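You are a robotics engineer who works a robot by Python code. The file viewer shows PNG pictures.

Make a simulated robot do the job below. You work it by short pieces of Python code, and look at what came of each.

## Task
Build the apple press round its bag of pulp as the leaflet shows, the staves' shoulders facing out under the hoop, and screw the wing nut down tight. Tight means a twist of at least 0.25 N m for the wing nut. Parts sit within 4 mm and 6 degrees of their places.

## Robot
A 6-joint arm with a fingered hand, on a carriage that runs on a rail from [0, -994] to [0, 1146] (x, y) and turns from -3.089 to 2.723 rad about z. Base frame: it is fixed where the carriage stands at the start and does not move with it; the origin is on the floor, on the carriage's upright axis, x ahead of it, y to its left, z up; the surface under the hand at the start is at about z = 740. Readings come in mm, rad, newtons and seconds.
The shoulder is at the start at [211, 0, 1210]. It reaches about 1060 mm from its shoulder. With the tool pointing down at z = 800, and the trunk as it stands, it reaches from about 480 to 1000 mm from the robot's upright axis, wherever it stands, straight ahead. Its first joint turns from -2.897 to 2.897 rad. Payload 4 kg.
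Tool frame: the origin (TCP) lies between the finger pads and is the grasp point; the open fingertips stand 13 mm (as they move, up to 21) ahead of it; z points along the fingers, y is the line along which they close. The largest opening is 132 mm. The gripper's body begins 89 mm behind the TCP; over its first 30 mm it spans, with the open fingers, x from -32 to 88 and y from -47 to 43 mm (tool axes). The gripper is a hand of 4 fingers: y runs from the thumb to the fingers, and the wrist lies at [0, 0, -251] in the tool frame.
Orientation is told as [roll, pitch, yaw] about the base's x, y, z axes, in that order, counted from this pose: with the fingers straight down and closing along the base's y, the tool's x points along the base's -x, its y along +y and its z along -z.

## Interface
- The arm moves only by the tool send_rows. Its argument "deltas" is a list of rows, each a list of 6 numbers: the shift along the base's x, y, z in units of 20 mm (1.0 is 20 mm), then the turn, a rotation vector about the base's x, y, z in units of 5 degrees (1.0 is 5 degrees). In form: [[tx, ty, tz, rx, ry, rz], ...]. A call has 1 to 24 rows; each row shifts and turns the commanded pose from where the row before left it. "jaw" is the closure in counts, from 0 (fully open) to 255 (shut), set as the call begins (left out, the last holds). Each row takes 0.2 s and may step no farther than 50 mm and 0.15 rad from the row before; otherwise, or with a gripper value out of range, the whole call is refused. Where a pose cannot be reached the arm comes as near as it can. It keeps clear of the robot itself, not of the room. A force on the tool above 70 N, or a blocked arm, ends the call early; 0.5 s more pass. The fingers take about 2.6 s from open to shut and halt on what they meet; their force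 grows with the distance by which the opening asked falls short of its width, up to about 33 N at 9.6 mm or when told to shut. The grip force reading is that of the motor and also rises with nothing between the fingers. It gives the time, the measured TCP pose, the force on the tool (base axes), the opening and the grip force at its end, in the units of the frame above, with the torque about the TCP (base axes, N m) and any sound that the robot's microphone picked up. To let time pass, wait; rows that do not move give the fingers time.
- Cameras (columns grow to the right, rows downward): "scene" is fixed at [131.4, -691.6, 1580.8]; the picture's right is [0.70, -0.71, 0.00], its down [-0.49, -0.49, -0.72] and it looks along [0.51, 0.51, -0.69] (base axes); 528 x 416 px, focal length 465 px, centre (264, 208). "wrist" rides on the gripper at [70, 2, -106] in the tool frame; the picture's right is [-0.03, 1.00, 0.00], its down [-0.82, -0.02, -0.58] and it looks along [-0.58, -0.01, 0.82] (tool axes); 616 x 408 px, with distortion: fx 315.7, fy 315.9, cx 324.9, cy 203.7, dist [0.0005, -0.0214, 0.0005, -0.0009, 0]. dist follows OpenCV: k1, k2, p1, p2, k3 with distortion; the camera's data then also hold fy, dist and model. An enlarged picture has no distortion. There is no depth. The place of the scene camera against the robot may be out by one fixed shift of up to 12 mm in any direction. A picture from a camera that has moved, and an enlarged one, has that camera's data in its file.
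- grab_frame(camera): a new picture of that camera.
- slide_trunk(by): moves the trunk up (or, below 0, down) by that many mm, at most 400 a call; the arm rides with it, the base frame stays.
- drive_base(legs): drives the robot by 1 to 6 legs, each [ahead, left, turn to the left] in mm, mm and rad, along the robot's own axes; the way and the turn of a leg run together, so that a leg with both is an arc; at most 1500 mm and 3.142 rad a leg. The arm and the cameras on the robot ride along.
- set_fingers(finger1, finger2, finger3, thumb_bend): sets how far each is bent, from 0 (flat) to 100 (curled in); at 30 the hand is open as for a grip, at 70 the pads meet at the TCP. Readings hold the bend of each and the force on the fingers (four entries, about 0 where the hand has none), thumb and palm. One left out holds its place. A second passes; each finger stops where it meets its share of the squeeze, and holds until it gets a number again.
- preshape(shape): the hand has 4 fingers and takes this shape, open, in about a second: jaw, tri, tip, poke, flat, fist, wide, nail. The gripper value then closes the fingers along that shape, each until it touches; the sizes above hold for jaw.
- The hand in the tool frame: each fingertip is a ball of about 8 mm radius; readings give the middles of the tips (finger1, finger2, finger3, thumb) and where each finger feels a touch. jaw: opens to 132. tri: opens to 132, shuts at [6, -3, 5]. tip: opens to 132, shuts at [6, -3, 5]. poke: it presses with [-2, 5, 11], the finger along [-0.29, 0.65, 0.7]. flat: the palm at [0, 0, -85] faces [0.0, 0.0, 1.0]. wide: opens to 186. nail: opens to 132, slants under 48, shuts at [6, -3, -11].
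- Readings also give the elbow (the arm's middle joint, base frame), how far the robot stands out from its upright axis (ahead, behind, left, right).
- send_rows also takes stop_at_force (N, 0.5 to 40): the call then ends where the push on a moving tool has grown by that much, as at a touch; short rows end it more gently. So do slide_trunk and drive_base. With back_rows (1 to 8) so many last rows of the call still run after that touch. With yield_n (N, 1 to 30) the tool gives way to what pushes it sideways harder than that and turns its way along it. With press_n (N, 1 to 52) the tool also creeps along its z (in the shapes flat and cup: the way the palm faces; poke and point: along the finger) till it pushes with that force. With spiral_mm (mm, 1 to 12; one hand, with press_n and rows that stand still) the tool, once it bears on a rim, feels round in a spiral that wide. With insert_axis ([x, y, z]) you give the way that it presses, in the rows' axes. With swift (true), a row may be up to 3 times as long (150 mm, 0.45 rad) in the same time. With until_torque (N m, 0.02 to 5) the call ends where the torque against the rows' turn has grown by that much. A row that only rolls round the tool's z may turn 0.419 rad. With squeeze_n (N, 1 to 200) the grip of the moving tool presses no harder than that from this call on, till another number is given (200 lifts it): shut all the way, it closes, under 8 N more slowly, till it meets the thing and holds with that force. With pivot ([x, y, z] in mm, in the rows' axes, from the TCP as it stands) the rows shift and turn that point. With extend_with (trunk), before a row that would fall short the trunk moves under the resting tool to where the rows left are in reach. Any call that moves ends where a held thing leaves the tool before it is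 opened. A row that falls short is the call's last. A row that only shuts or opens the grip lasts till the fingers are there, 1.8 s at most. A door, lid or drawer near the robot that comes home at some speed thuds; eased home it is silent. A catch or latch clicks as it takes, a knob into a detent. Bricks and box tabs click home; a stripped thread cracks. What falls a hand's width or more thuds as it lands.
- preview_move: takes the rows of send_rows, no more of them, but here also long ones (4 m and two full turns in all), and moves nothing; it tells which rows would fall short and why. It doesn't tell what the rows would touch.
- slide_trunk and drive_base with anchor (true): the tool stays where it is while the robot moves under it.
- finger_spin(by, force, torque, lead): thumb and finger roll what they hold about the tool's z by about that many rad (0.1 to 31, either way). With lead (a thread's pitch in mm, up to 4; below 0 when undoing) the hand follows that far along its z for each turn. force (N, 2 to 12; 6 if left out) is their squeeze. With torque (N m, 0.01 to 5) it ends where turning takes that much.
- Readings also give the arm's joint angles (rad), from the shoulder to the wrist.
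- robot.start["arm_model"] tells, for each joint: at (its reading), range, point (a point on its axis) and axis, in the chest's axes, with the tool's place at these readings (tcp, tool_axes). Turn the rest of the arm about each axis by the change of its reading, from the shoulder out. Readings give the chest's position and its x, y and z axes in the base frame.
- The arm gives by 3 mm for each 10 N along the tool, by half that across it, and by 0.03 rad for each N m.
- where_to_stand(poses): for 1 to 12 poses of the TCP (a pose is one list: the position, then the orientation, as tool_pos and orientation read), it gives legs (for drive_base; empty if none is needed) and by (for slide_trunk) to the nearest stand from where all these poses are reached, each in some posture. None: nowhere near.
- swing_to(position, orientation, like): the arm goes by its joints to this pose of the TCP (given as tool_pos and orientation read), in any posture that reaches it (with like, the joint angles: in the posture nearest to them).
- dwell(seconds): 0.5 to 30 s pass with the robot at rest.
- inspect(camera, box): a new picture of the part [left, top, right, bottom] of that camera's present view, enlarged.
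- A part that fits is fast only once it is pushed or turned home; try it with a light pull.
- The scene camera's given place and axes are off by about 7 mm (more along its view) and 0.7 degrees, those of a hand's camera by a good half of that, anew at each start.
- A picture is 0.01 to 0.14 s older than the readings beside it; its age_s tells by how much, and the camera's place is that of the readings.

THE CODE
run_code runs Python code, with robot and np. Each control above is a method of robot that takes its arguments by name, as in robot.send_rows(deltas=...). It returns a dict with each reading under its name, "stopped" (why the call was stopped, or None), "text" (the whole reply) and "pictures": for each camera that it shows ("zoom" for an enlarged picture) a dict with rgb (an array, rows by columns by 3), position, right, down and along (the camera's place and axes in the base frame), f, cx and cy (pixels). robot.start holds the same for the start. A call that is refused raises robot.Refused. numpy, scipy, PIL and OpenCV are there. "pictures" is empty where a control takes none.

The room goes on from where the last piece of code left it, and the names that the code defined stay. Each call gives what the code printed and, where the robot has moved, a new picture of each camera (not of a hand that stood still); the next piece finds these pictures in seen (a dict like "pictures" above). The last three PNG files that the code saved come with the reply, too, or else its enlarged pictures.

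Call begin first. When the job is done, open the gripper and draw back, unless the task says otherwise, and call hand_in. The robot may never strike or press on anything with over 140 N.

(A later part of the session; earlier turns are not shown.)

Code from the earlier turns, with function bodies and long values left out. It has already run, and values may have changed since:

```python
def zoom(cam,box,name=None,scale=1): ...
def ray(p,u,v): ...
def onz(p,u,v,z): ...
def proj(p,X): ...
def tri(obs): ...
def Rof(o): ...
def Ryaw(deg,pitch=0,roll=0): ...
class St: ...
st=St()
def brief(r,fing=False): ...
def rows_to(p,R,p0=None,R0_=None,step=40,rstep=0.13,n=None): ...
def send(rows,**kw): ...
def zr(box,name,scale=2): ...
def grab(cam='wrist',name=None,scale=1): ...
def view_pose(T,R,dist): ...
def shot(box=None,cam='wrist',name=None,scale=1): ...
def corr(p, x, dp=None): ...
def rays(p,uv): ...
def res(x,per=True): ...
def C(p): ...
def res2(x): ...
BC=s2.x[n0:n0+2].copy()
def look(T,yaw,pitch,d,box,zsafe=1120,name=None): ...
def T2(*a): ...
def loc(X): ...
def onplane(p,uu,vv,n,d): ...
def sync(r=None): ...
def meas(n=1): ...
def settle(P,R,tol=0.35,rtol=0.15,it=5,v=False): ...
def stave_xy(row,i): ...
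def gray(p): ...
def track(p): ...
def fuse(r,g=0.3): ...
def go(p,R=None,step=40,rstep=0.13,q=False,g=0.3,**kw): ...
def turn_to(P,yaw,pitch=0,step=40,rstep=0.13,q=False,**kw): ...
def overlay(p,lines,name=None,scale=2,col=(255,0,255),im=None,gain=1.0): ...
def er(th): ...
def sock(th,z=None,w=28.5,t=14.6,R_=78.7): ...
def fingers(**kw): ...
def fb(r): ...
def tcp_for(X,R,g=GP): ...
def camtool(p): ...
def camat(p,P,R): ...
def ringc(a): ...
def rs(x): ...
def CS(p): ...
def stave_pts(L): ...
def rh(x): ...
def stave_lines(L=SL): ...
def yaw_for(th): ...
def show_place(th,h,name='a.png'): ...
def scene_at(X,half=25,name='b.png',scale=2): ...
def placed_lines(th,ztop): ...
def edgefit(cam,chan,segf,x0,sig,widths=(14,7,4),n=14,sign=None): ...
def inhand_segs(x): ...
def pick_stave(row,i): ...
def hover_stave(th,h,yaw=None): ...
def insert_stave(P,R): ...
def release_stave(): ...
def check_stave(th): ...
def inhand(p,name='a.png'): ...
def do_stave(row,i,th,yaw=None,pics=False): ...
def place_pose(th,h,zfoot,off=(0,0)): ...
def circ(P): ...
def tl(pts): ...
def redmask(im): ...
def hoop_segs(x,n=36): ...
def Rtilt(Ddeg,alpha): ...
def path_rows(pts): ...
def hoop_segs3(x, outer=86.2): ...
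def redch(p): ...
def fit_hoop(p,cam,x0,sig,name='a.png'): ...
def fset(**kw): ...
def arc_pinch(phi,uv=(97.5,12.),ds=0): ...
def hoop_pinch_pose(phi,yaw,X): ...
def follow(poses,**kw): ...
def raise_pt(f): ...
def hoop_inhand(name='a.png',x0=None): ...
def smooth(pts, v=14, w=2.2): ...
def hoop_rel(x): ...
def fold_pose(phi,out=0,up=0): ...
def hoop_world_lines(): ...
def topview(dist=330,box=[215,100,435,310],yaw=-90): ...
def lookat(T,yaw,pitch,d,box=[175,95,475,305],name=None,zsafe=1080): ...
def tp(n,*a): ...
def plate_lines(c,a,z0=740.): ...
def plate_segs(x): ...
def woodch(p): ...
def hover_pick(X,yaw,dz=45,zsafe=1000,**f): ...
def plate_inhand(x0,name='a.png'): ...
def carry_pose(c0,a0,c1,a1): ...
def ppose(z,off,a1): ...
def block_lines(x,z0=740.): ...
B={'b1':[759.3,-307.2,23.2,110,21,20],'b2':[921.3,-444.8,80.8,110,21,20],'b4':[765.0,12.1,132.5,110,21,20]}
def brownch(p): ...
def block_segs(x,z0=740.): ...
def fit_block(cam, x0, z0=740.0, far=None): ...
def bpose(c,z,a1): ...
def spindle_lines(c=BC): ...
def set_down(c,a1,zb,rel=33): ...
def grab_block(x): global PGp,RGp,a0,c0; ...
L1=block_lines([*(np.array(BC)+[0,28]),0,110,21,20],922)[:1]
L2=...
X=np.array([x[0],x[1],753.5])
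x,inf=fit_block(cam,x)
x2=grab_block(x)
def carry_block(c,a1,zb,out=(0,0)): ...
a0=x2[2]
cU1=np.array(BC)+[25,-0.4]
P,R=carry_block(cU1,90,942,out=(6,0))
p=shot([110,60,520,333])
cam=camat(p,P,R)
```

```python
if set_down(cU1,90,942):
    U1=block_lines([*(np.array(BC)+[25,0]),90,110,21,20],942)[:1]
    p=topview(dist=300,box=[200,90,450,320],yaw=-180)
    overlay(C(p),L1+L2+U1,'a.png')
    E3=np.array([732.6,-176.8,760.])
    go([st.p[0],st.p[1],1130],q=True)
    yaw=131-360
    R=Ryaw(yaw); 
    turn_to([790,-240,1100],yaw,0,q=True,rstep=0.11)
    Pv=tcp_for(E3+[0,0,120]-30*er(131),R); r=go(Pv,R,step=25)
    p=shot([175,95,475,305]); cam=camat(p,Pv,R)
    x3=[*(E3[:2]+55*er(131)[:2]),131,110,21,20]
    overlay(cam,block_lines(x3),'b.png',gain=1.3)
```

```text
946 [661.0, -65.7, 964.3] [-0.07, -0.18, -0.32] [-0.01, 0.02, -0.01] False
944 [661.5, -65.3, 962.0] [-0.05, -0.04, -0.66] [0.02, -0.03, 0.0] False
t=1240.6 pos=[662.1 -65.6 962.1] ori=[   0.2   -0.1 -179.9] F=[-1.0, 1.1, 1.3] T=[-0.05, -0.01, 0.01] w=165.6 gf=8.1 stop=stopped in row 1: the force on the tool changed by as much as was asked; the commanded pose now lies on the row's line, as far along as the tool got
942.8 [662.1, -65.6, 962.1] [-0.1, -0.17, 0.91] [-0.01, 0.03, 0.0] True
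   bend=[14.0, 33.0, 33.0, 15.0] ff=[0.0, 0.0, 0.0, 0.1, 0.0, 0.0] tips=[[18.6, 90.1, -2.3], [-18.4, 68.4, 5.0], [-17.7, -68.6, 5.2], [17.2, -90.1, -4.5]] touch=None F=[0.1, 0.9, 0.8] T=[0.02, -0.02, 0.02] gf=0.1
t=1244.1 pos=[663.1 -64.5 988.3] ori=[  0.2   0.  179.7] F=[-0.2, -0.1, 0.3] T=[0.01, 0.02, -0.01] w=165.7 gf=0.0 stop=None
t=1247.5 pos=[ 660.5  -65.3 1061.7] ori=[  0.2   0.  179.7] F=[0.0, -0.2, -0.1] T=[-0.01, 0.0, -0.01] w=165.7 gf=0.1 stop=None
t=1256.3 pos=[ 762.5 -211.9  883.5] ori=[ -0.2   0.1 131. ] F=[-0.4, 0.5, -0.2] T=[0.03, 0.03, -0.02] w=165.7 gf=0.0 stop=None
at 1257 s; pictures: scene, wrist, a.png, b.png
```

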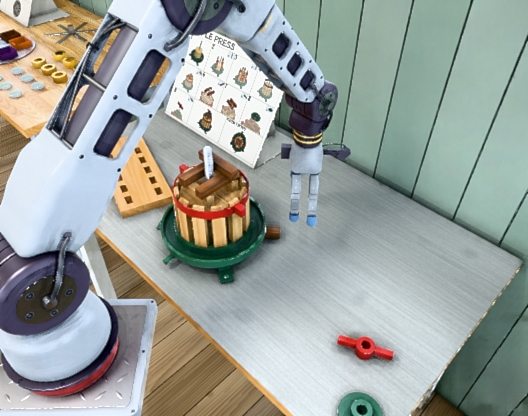

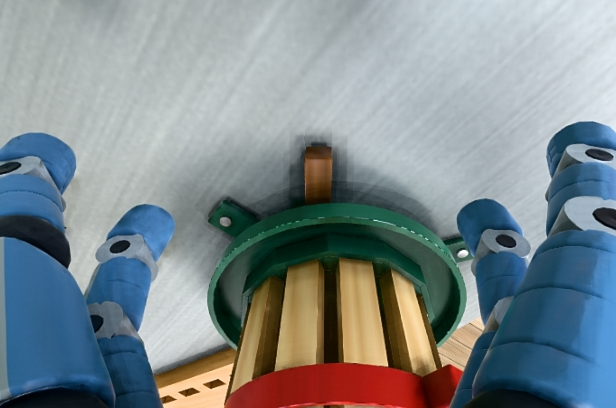

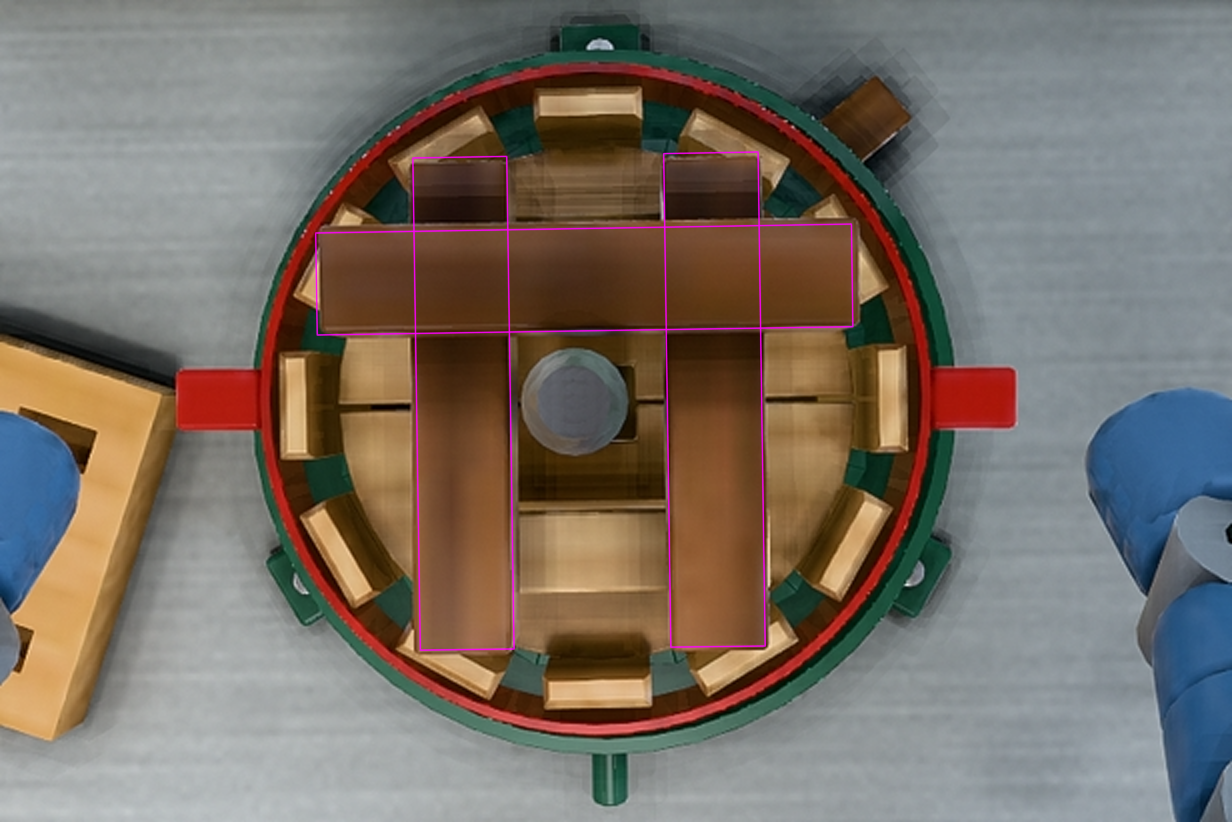

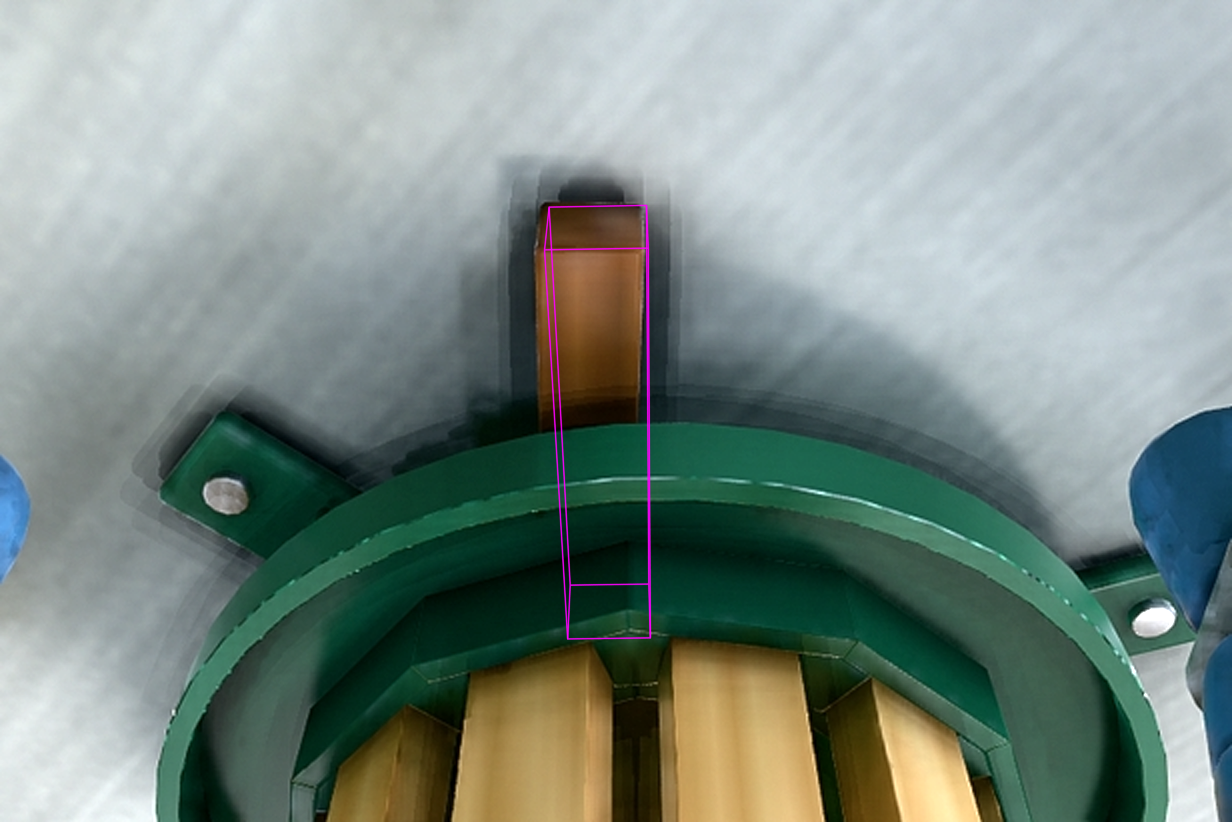

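```python
pts=[onz(cam,u_/2,v_/2,760) for u_,v_ in [(537,247),(645,247),(540,430),(637,422)]]
print(np.round(pts,1))
E3=(pts[0]+pts[1])/2; d=(pts[2]+pts[3])/2-E3; a3=np.degrees(np.arctan2(d[1],d[0])); print(E3,a3,np.linalg.norm(E3[:2]-BC))
X=E3+11*er(a3); X[2]=753
yaw=a3-360; R=Ryaw(yaw); P=tcp_for(X,R); st.yaw=yaw
fingers(finger1=20,thumb_bend=20,finger2=56,finger3=56)
r=go(P+[0,0,60],R,step=12,stop_at_force=3)
p=shot([175,95,475,305]); cam=camat(p,P+[0,0,60],R)
x3=[*(E3[:2]+55*er(a3)[:2]),a3,110,21,20]
overlay(cam,block_lines(x3),'b.png',gain=1.3)
```

```text
[[ 742.1 -169.4  760. ]
 [ 725.3 -183.5  760. ]
 [ 713.7 -133.9  760. ]
 [ 698.5 -149.5  760. ]]
[ 733.7 -176.5  760. ] 128.43608047233747 162.13283184328318
t=1261.6 pos=[ 739.  -182.7  816.8] ori=[ -0.2   0.3 128.5] F=[0.1, 0.2, -0.8] T=[-0.01, 0.0, 0.01] w=156.1 gf=0.1 stop=None
at 1262 s; pictures: scene, wrist, b.png
```

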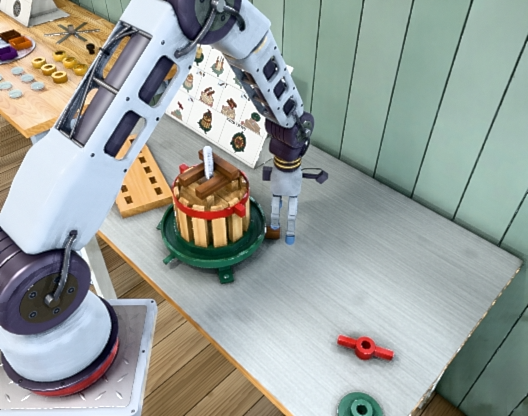

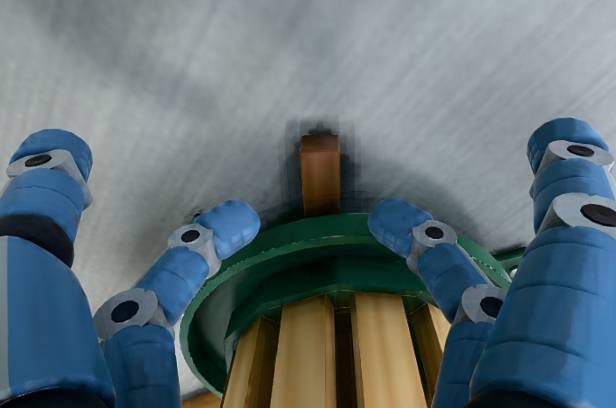

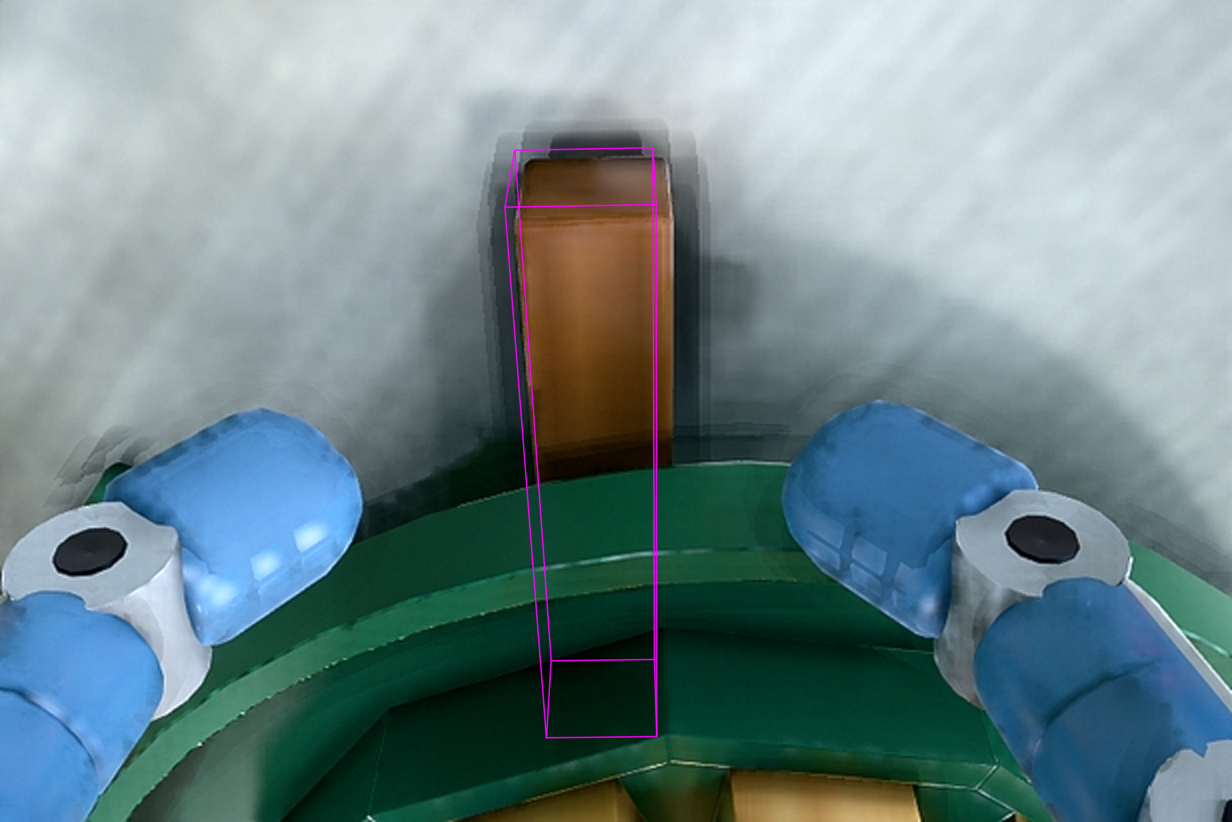

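```python
pts=[onz(cam,u_/2,v_/2,760) for u_,v_ in [(516,219),(674,217),(537,480),(672,464)]]
E3=(pts[0]+pts[1])/2; print(E3,np.linalg.norm(E3[:2]-BC))
X=E3+11*er(a3); X[2]=753; P=tcp_for(X,R)
r=go(P+[0,0,45],R,step=6,stop_at_force=3)
r=go(P,R,step=6,stop_at_force=3); assert not r['stopped']
fingers(finger2=62,finger3=62)
r=fset(finger2=76,finger3=76)
r=go(P-20*er(a3)+[0,0,0.5],R,step=4,stop_at_force=5,g=0); r=robot.dwell(seconds=0.5); fb(r)
p=shot([175,145,475,355],name='b.png',scale=2)
```

```text
[ 731.  -176.2  760. ] 160.02234620946774
t=1263.2 pos=[ 736.2 -182.3  801.8] ori=[ -0.2   0.2 128.5] F=[0.1, 0.2, 0.2] T=[-0.01, 0.01, 0.0] w=156.1 gf=0.1 stop=None
t=1265.4 pos=[ 735.7 -181.2  757.1] ori=[ -0.2   0.2 128.5] F=[-0.3, 0.2, 1.4] T=[-0.03, 0.04, -0.04] w=156.1 gf=0.0 stop=None
   bend=[20.0, 65.0, 65.0, 25.0] ff=[0.0, 8.5, 8.6, 0.1, 0.0, 0.0] tips=[[17.8, 84.6, 0.4], [-17.8, 16.3, 4.9], [-18.1, -16.7, 5.3], [18.6, -88.3, -1.1]] touch=[None, [-17.6, 10.9, 5.5], [-17.9, -10.6, 4.4], None] F=[0.0, 0.1, 0.4] T=[-0.03, -0.01, 0.02] gf=8.8
t=1269.5 pos=[ 748.8 -196.5  755.8] ori=[ -0.2   0.3 128.5] F=[-1.2, 0.0, 0.2] T=[-0.02, -0.03, 0.01] w=157.3 gf=8.7 stop=None
   bend=[20.0, 65.0, 65.0, 25.0] ff=[0.0, 9.0, 8.7, 0.0, 0.1, 0.0] tips=[[17.8, 84.6, 0.4], [-17.8, 16.3, 4.9], [-17.9, -16.5, 5.1], [18.6, -88.3, -1.1]] touch=[None, [-17.9, 10.5, 5.1], [-18.2, -11.1, 5.0], None] F=[-0.5, 1.5, 0.4] T=[0.02, -0.01, 0.03] gf=8.6
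at 1271 s; pictures: scene, wrist, b.png
```

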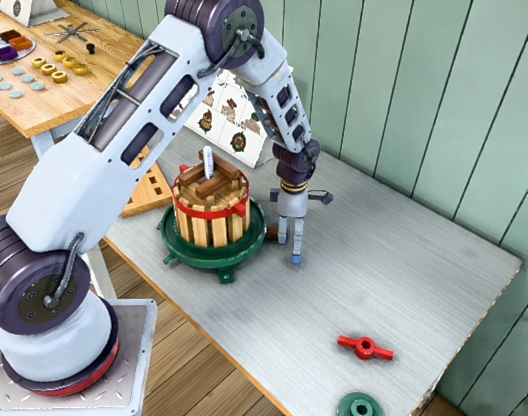

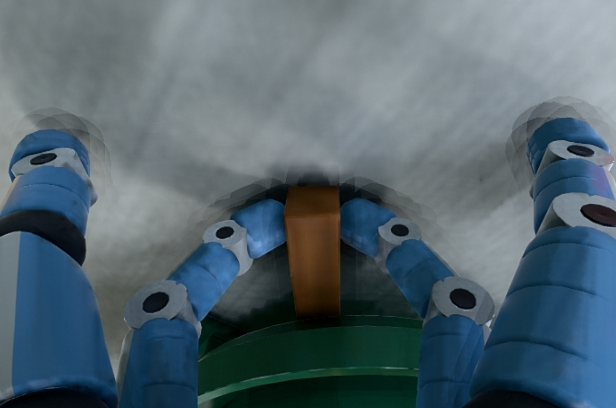

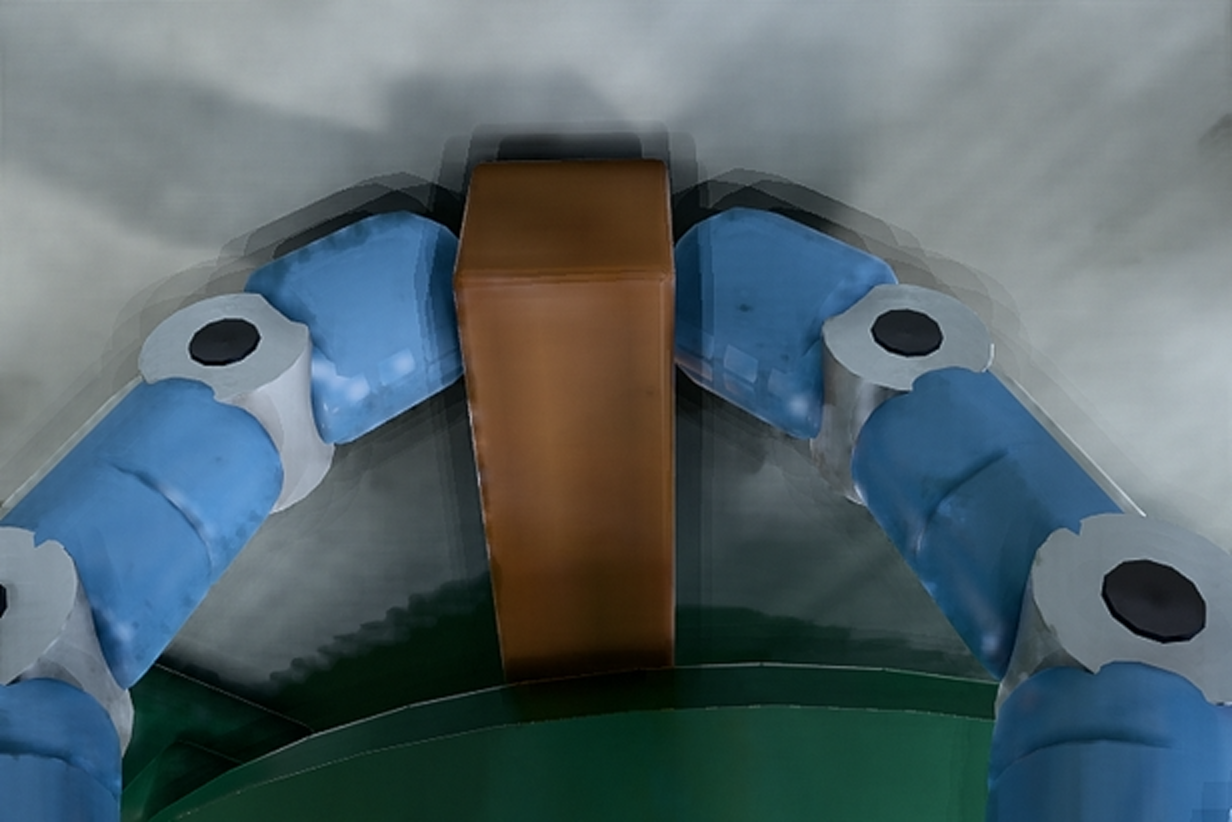

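```python
r=go(P-160*er(a3)+[0,0,1.0],R,step=8,stop_at_force=6,g=0); assert not r['stopped']
r=fset(finger2=56,finger3=56)
go(st.p+[0,0,30],step=8,q=True); go(st.p+[0,0,120],step=25,q=True)
c=E3+(55-160)*er(a3); x=[c[0],c[1],a3,110,21,20]; print(x,np.linalg.norm(c[:2]-BC))
X=np.array([x[0],x[1],753.5])
P,R=hover_pick(X,x[2]-270,dz=45,zsafe=905,finger1=14,thumb_bend=14,finger2=30,finger3=30)
p=shot([130,60,500,306]); cam=camat(p,P+[0,0,45],R)
x,inf=fit_block(cam,x); print(np.round(x,2),inf)
overlay(cam,block_lines(x),'a.png',gain=1.3)
print(p['tp'],P+[0,0,45])
```

```text
t=1276.5 pos=[ 835.  -307.3  757.4] ori=[  0.1  -0.1 128.4] F=[-0.8, -0.1, 1.0] T=[0.01, -0.01, -0.02] w=157.3 gf=9.0 stop=None
   bend=[20.0, 56.0, 56.0, 31.0] ff=[0.0, 0.0, 0.0, 0.0, 0.0, 0.0] tips=[[17.8, 84.6, 0.4], [-18.0, 30.6, 5.2], [-18.0, -30.8, 5.8], [17.4, -84.4, 0.3]] touch=None F=[0.1, 0.5, -0.4] T=[-0.02, -0.03, 0.01] gf=0.0
[np.float64(796.293936080471), np.float64(-258.43879569790676), np.float64(128.43608047233747), 110, 21, 20] 264.55823490014774
t=1288.4 pos=[ 810.5 -246.6  802.2] ori=[   0.2   -0.1 -141.6] F=[0.3, -0.3, -0.9] T=[0.03, 0.02, -0.03] w=166.0 gf=0.0 stop=None
[ 797.4 -260.4  129.1  110.6   21.    20. ] (42, 0.21, 0.98)
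[ 810.4 -246.6  802.3] [ 810.4 -247.2  803. ]
at 1289 s; pictures: scene, wrist, a.png
```

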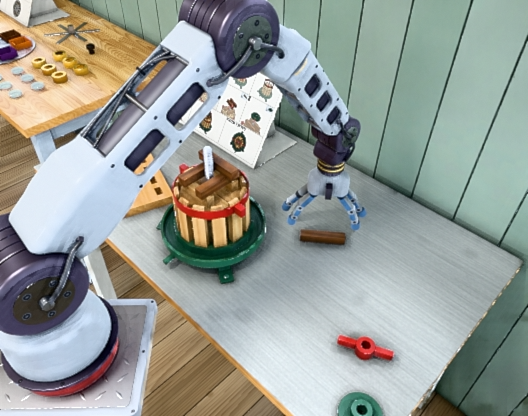

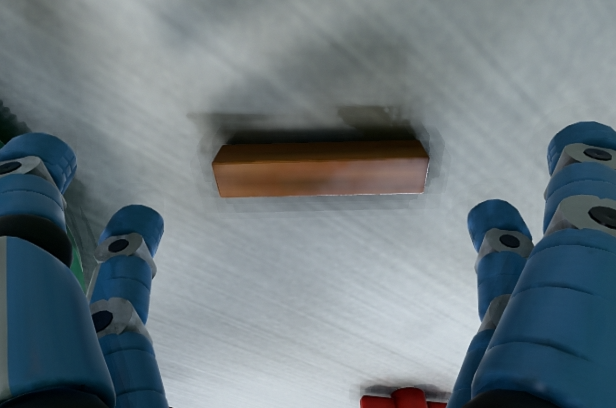

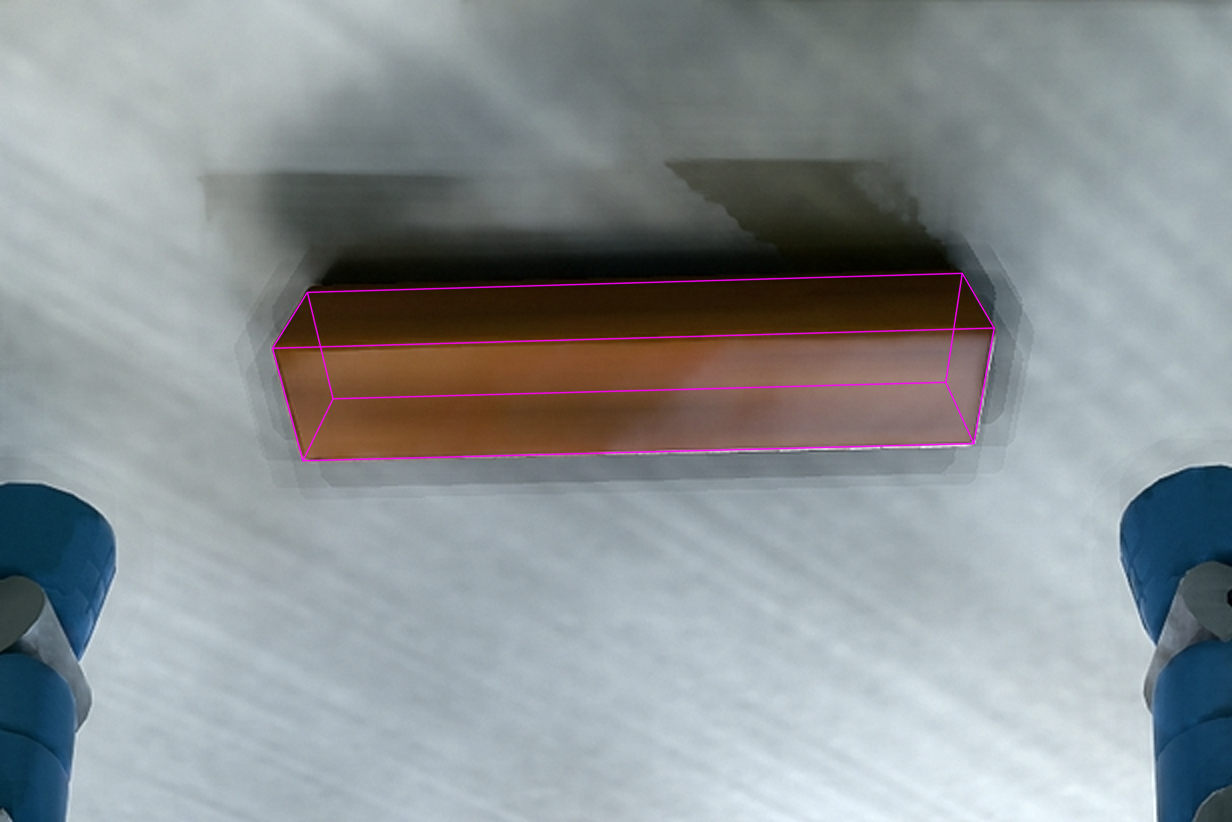

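```python
x2=grab_block(x)
assert np.linalg.norm(x2[:2]-x[:2])<3 and abs(x2[2]-x[2])<2
c0=np.array([x2[0],x2[1],740.]); a0=x2[2]
cU2=np.array(BC)+[-25,-0.2]
P,R=carry_block(cU2,270,942,out=(-6,0))
p=shot([110,60,520,333]); cam=camat(p,P,R)
overlay(cam,block_lines([*cU2,90,110,21,20],950)[:1]+L1+L2+U1,'a.png')
```

```text
t=1291.2 pos=[ 810.7 -249.4  756.6] ori=[   0.    -0.1 -141.1] F=[-0.2, -0.3, -0.4] T=[-0.02, 0.02, 0.0] w=166.0 gf=0.1 stop=None
   bend=[14.0, 38.0, 38.0, 23.0] ff=[0.0, 8.2, 8.3, 0.0, 0.1, 0.0] tips=[[17.4, 90.6, -2.1], [-17.9, 60.3, 6.9], [-18.3, -61.1, 5.5], [17.6, -89.8, -3.5]] touch=[None, [-18.4, 55.4, 7.5], [-18.9, -54.7, 6.3], None] F=[-1.3, -0.1, 1.4] T=[0.02, 0.01, -0.02] gf=8.5
t=1294.3 pos=[ 810.8 -248.   769.7] ori=[   0.1   -0.1 -141.1] F=[0.1, -0.4, -0.1] T=[0.03, 0.01, 0.02] w=165.7 gf=7.9 stop=None
   bend=[14.0, 38.0, 38.0, 23.0] ff=[0.0, 8.3, 8.4, 0.0, 0.0, 0.0] tips=[[17.4, 90.6, -2.1], [-17.9, 60.3, 6.9], [-17.2, -60.4, 5.6], [17.6, -89.8, -3.5]] touch=[None, [-18.0, 54.6, 7.3], [-18.0, -54.7, 5.7], None] F=[-0.1, 0.5, -0.1] T=[0.03, -0.01, 0.03] gf=8.0
[0.06, -0.2, -0.41]
in hand [ 797.4 -260.1  129.2  109.7   21.    20. ] (42, 0.25, 1.0)
t=1308.5 pos=[568.6 -64.2 990.5] ori=[ 0.  -0.1 -0.1] F=[0.7, -0.6, -0.5] T=[0.0, 0.01, 0.0] w=165.7 gf=8.5 stop=None
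t=1309.9 pos=[574.2 -63.  967.6] ori=[ 0.  -0.1 -0.1] F=[-0.2, 0.4, 0.1] T=[-0.03, 0.03, -0.01] w=165.7 gf=8.6 stop=None
   bend=[14.0, 38.0, 38.0, 23.0] ff=[0.0, 8.2, 8.4, 0.1, 0.1, 0.0] tips=[[17.4, 90.6, -2.1], [-17.9, 60.3, 6.9], [-17.2, -60.4, 5.6], [17.6, -89.8, -3.5]] touch=[None, [-17.9, 55.1, 6.9], [-18.3, -54.4, 5.6], None] F=[-0.3, 0.4, -0.1] T=[0.02, 0.02, -0.01] gf=8.5
at 1311 s; pictures: scene, wrist, b.png, a.png
```

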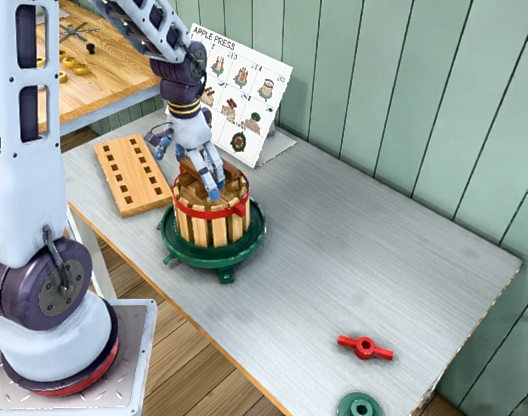

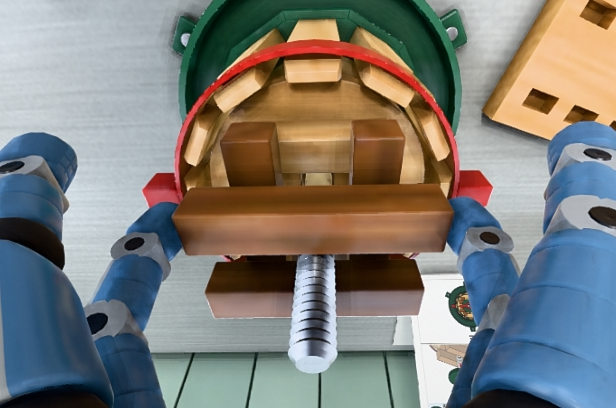

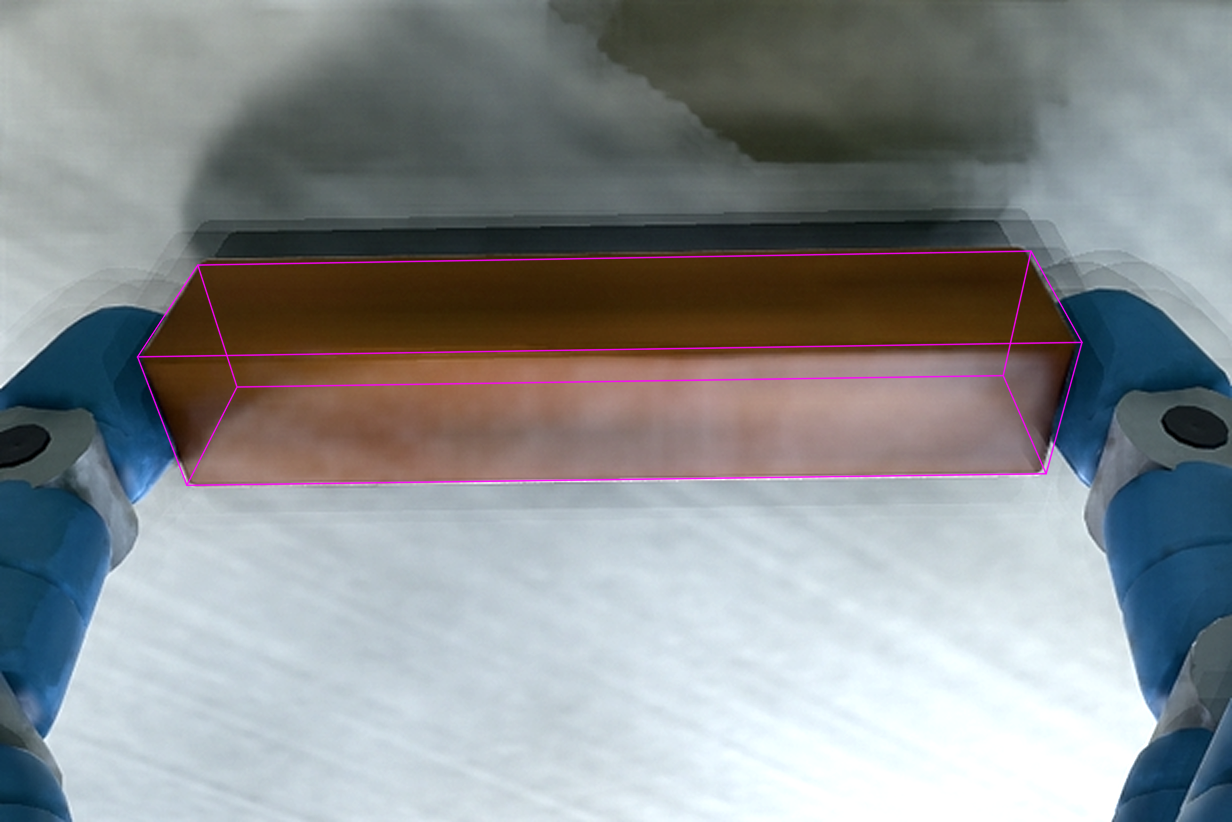

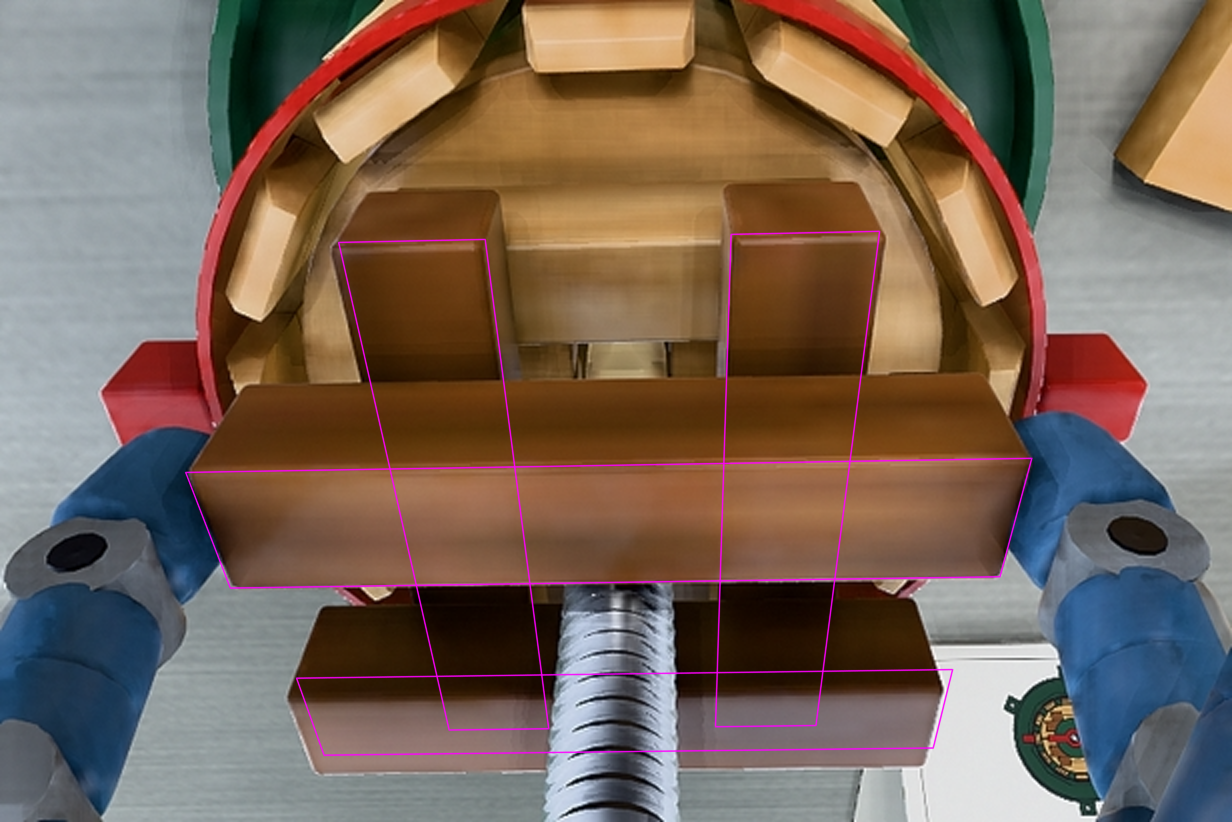

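```python
if set_down(cU2,270,943):
    def BL(c,a,z): return block_lines([*(np.array(BC)+c),a,110,21.5,20.5],z)[:1]
    BLOCKS=BL([0,28],0,922.5)+BL([0,-28],0,922.5)+BL([25,0],90,943)+BL([-25,0],90,943)
    go([st.p[0],st.p[1],1100],q=True)
    turn_to([600,-70,1120],-60,0,q=True)
    p=topview(dist=300,box=[200,90,450,320],yaw=-90)
    overlay(C(p),BLOCKS,'a.png')
```

```text
947 [573.4, -63.7, 964.2] [0.47, 0.56, -0.11] [0.01, 0.01, 0.0] False
945 [573.4, -64.1, 962.4] [-0.07, 0.12, -0.44] [0.04, 0.01, 0.0] False
t=1314.4 pos=[573.5 -64.  962. ] ori=[ 0.  -0.1 -0.1] F=[-0.2, 0.6, 0.2] T=[0.0, -0.03, 0.02] w=165.7 gf=8.5 stop=stopped in row 1: the force on the tool changed by as much as was asked; the commanded pose now lies on the row's line, as far along as the tool got
943.8 [573.5, -64.0, 962.0] [-0.48, 0.05, 0.54] [0.02, -0.03, -0.02] True
   bend=[14.0, 33.0, 33.0, 15.0] ff=[0.1, 0.1, 0.0, 0.0, 0.1, 0.0] tips=[[17.4, 90.6, -2.1], [-17.9, 68.3, 6.5], [-18.4, -68.5, 4.6], [18.5, -89.6, -3.0]] touch=None F=[0.7, 0.5, 0.1] T=[-0.02, -0.02, -0.02] gf=0.0
t=1318.1 pos=[573.6 -62.8 985.5] ori=[ 0.  -0.1 -0.1] F=[-0.2, 0.4, 0.2] T=[0.01, -0.02, 0.0] w=166.0 gf=0.0 stop=None
t=1321.5 pos=[ 573.6  -64.5 1060. ] ori=[ 0.  -0.1 -0.1] F=[-0.5, 0.0, 0.3] T=[0.0, -0.01, 0.0] w=166.0 gf=0.1 stop=None
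at 1328 s; pictures: scene, wrist, a.png
```

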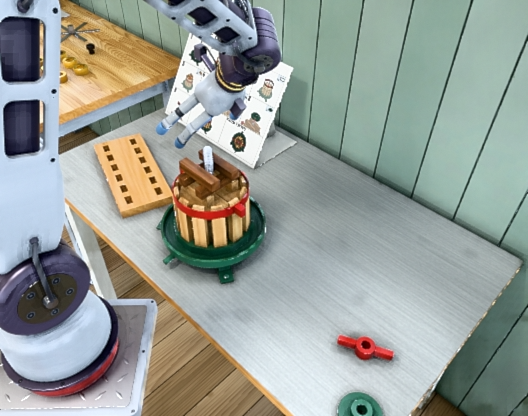

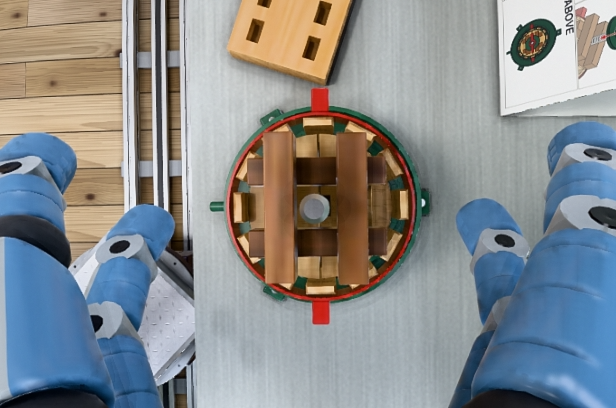

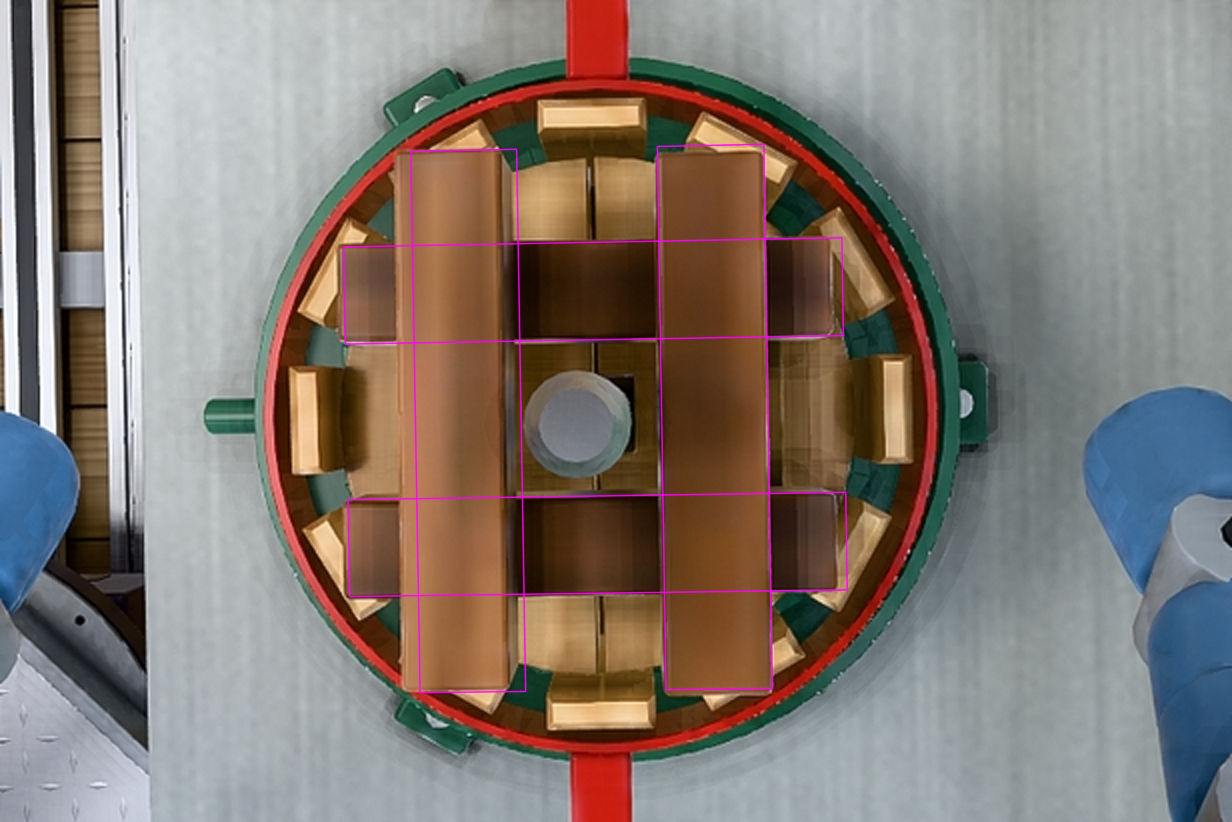

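```python
TV=p
def ring(c,r_,z,n=72): return np.array([[c[0]+r_*np.cos(t),c[1]+r_*np.sin(t),z] for t in np.linspace(0,2*np.pi,n+1)])
cam=C(p)
overlay(cam,[ring(BC,6.5,1007.3),ring(BC,8.8,1004.5),ring(BC,126,800)],'a.png')
print(proj(cam,np.array([[*BC,1007.3],[*BC,963.5],[*BC,800]]))*2, cam['position'])
for nm,(u_,v_,z) in dict(sp=(578,424,1007.3),U2l=(398,420,963.5),U2r=(507,420,963.5),U1l=(660,420,963.5),U1r=(770,420,963.5),U2t=(448,152,963.5),U2b=(455,691,963.5),U1t=(712,151,963.5),U1b=(720,694,963.5),L1l=(340,295,943),L1r=(833,290,943),L2l=(346,548,943),L2r=(838,542,943),dl=(255,412,800),dr=(961,405,800),dt=(605,58,800),db=(611,760,800)).items():
    print(nm,np.round(onz(cam,u_/2,v_/2,z)[:2]-BC,1))
```

```text
[[581.5 424.2]
 [591.4 419.6]
 [608.6 411.4]] [ 625.6  -59.9 1191.5]
sp [-0.6  0. ]
U2l [-39.3   0.5]
U2r [-17.1   0.2]
U1l [13.9 -0.3]
U1r [36.1 -0.7]
U2t [-28.2  54.7]
U2b [-28.6 -54.7]
U1t [25.3 53.9]
U1b [ 25.2 -56. ]
L1l [-56.   28.1]
L1r [52.9 27.3]
L2l [-55.7 -28. ]
L2r [ 53.1 -28.2]
dl [-123.7    1.8]
dr [122.    0.2]
dt [  0.7 122.7]
db [  -1.2 -121.5]
at 1328 s; pictures: a.png
```

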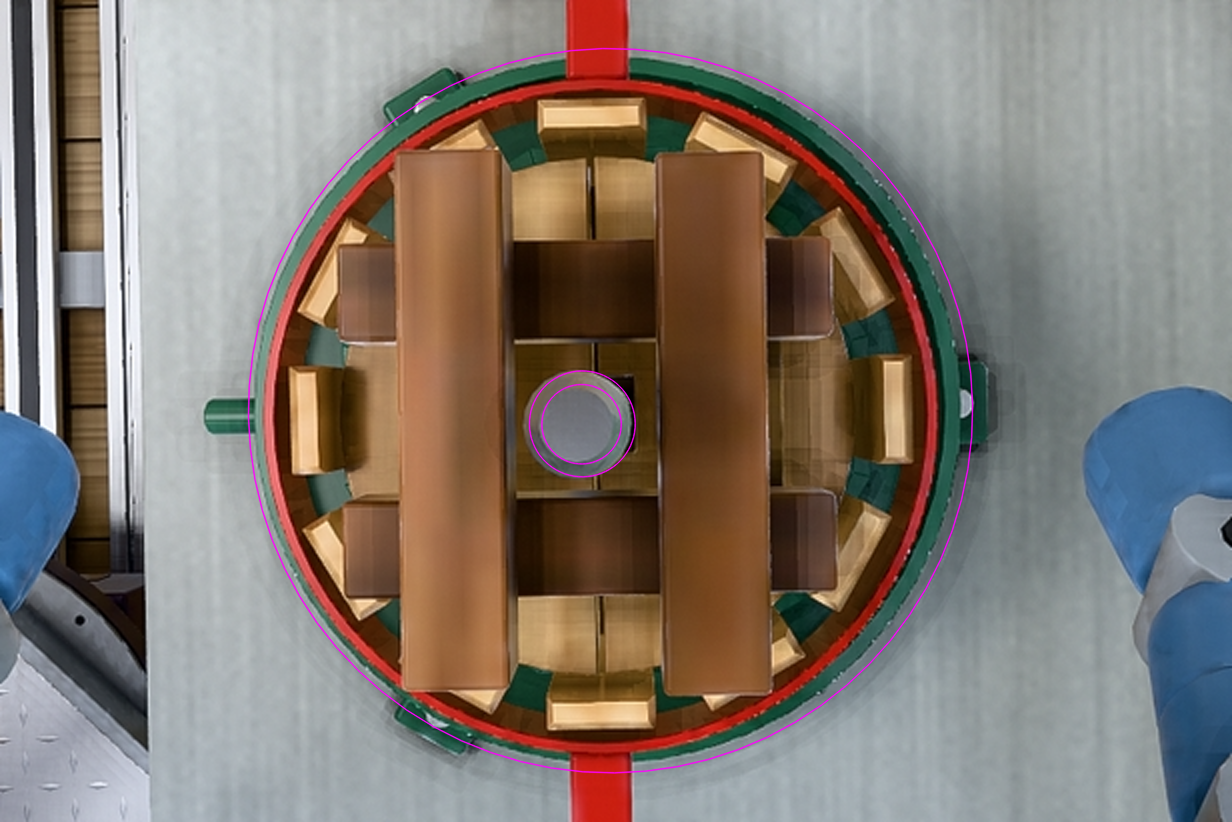

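```python
go([st.p[0],st.p[1],1130],q=True)
X=np.array([BC[0]-27.0,BC[1]-0.2,957.0]); R=Ryaw(0); P=tcp_for(X,R)
turn_to([P[0],P[1],1110],0,0,q=True,rstep=0.11)
fingers(finger1=14,thumb_bend=14,finger2=31,finger3=31)
go(P+[0,0,50],R,step=20,q=True); r=go(P+[0,0,20],R,step=8,stop_at_force=3); r=go(P,R,step=4,stop_at_force=3); assert not r['stopped']
p=shot([110,110,520,383]); cam=camat(p,P,R)
overlay(cam,BL([-27.6,0],90,943)+BL([25.7,-1],90,943)+[ring(BC,6.5,1007.3),ring(BC,8.8,1004.5)],'a.png')
```

```text
t=1336.1 pos=[573.6 -64.5 981.4] ori=[-0.2 -0.1 -0.1] F=[-0.5, -0.7, 0.8] T=[0.03, 0.01, 0.04] w=166.0 gf=0.1 stop=None
t=1337.7 pos=[571.4 -64.8 959.6] ori=[0.  0.2 0.2] F=[0.4, 0.7, -0.4] T=[-0.01, 0.03, -0.03] w=166.0 gf=0.0 stop=None
at 1338 s; pictures: scene, wrist, a.png
```

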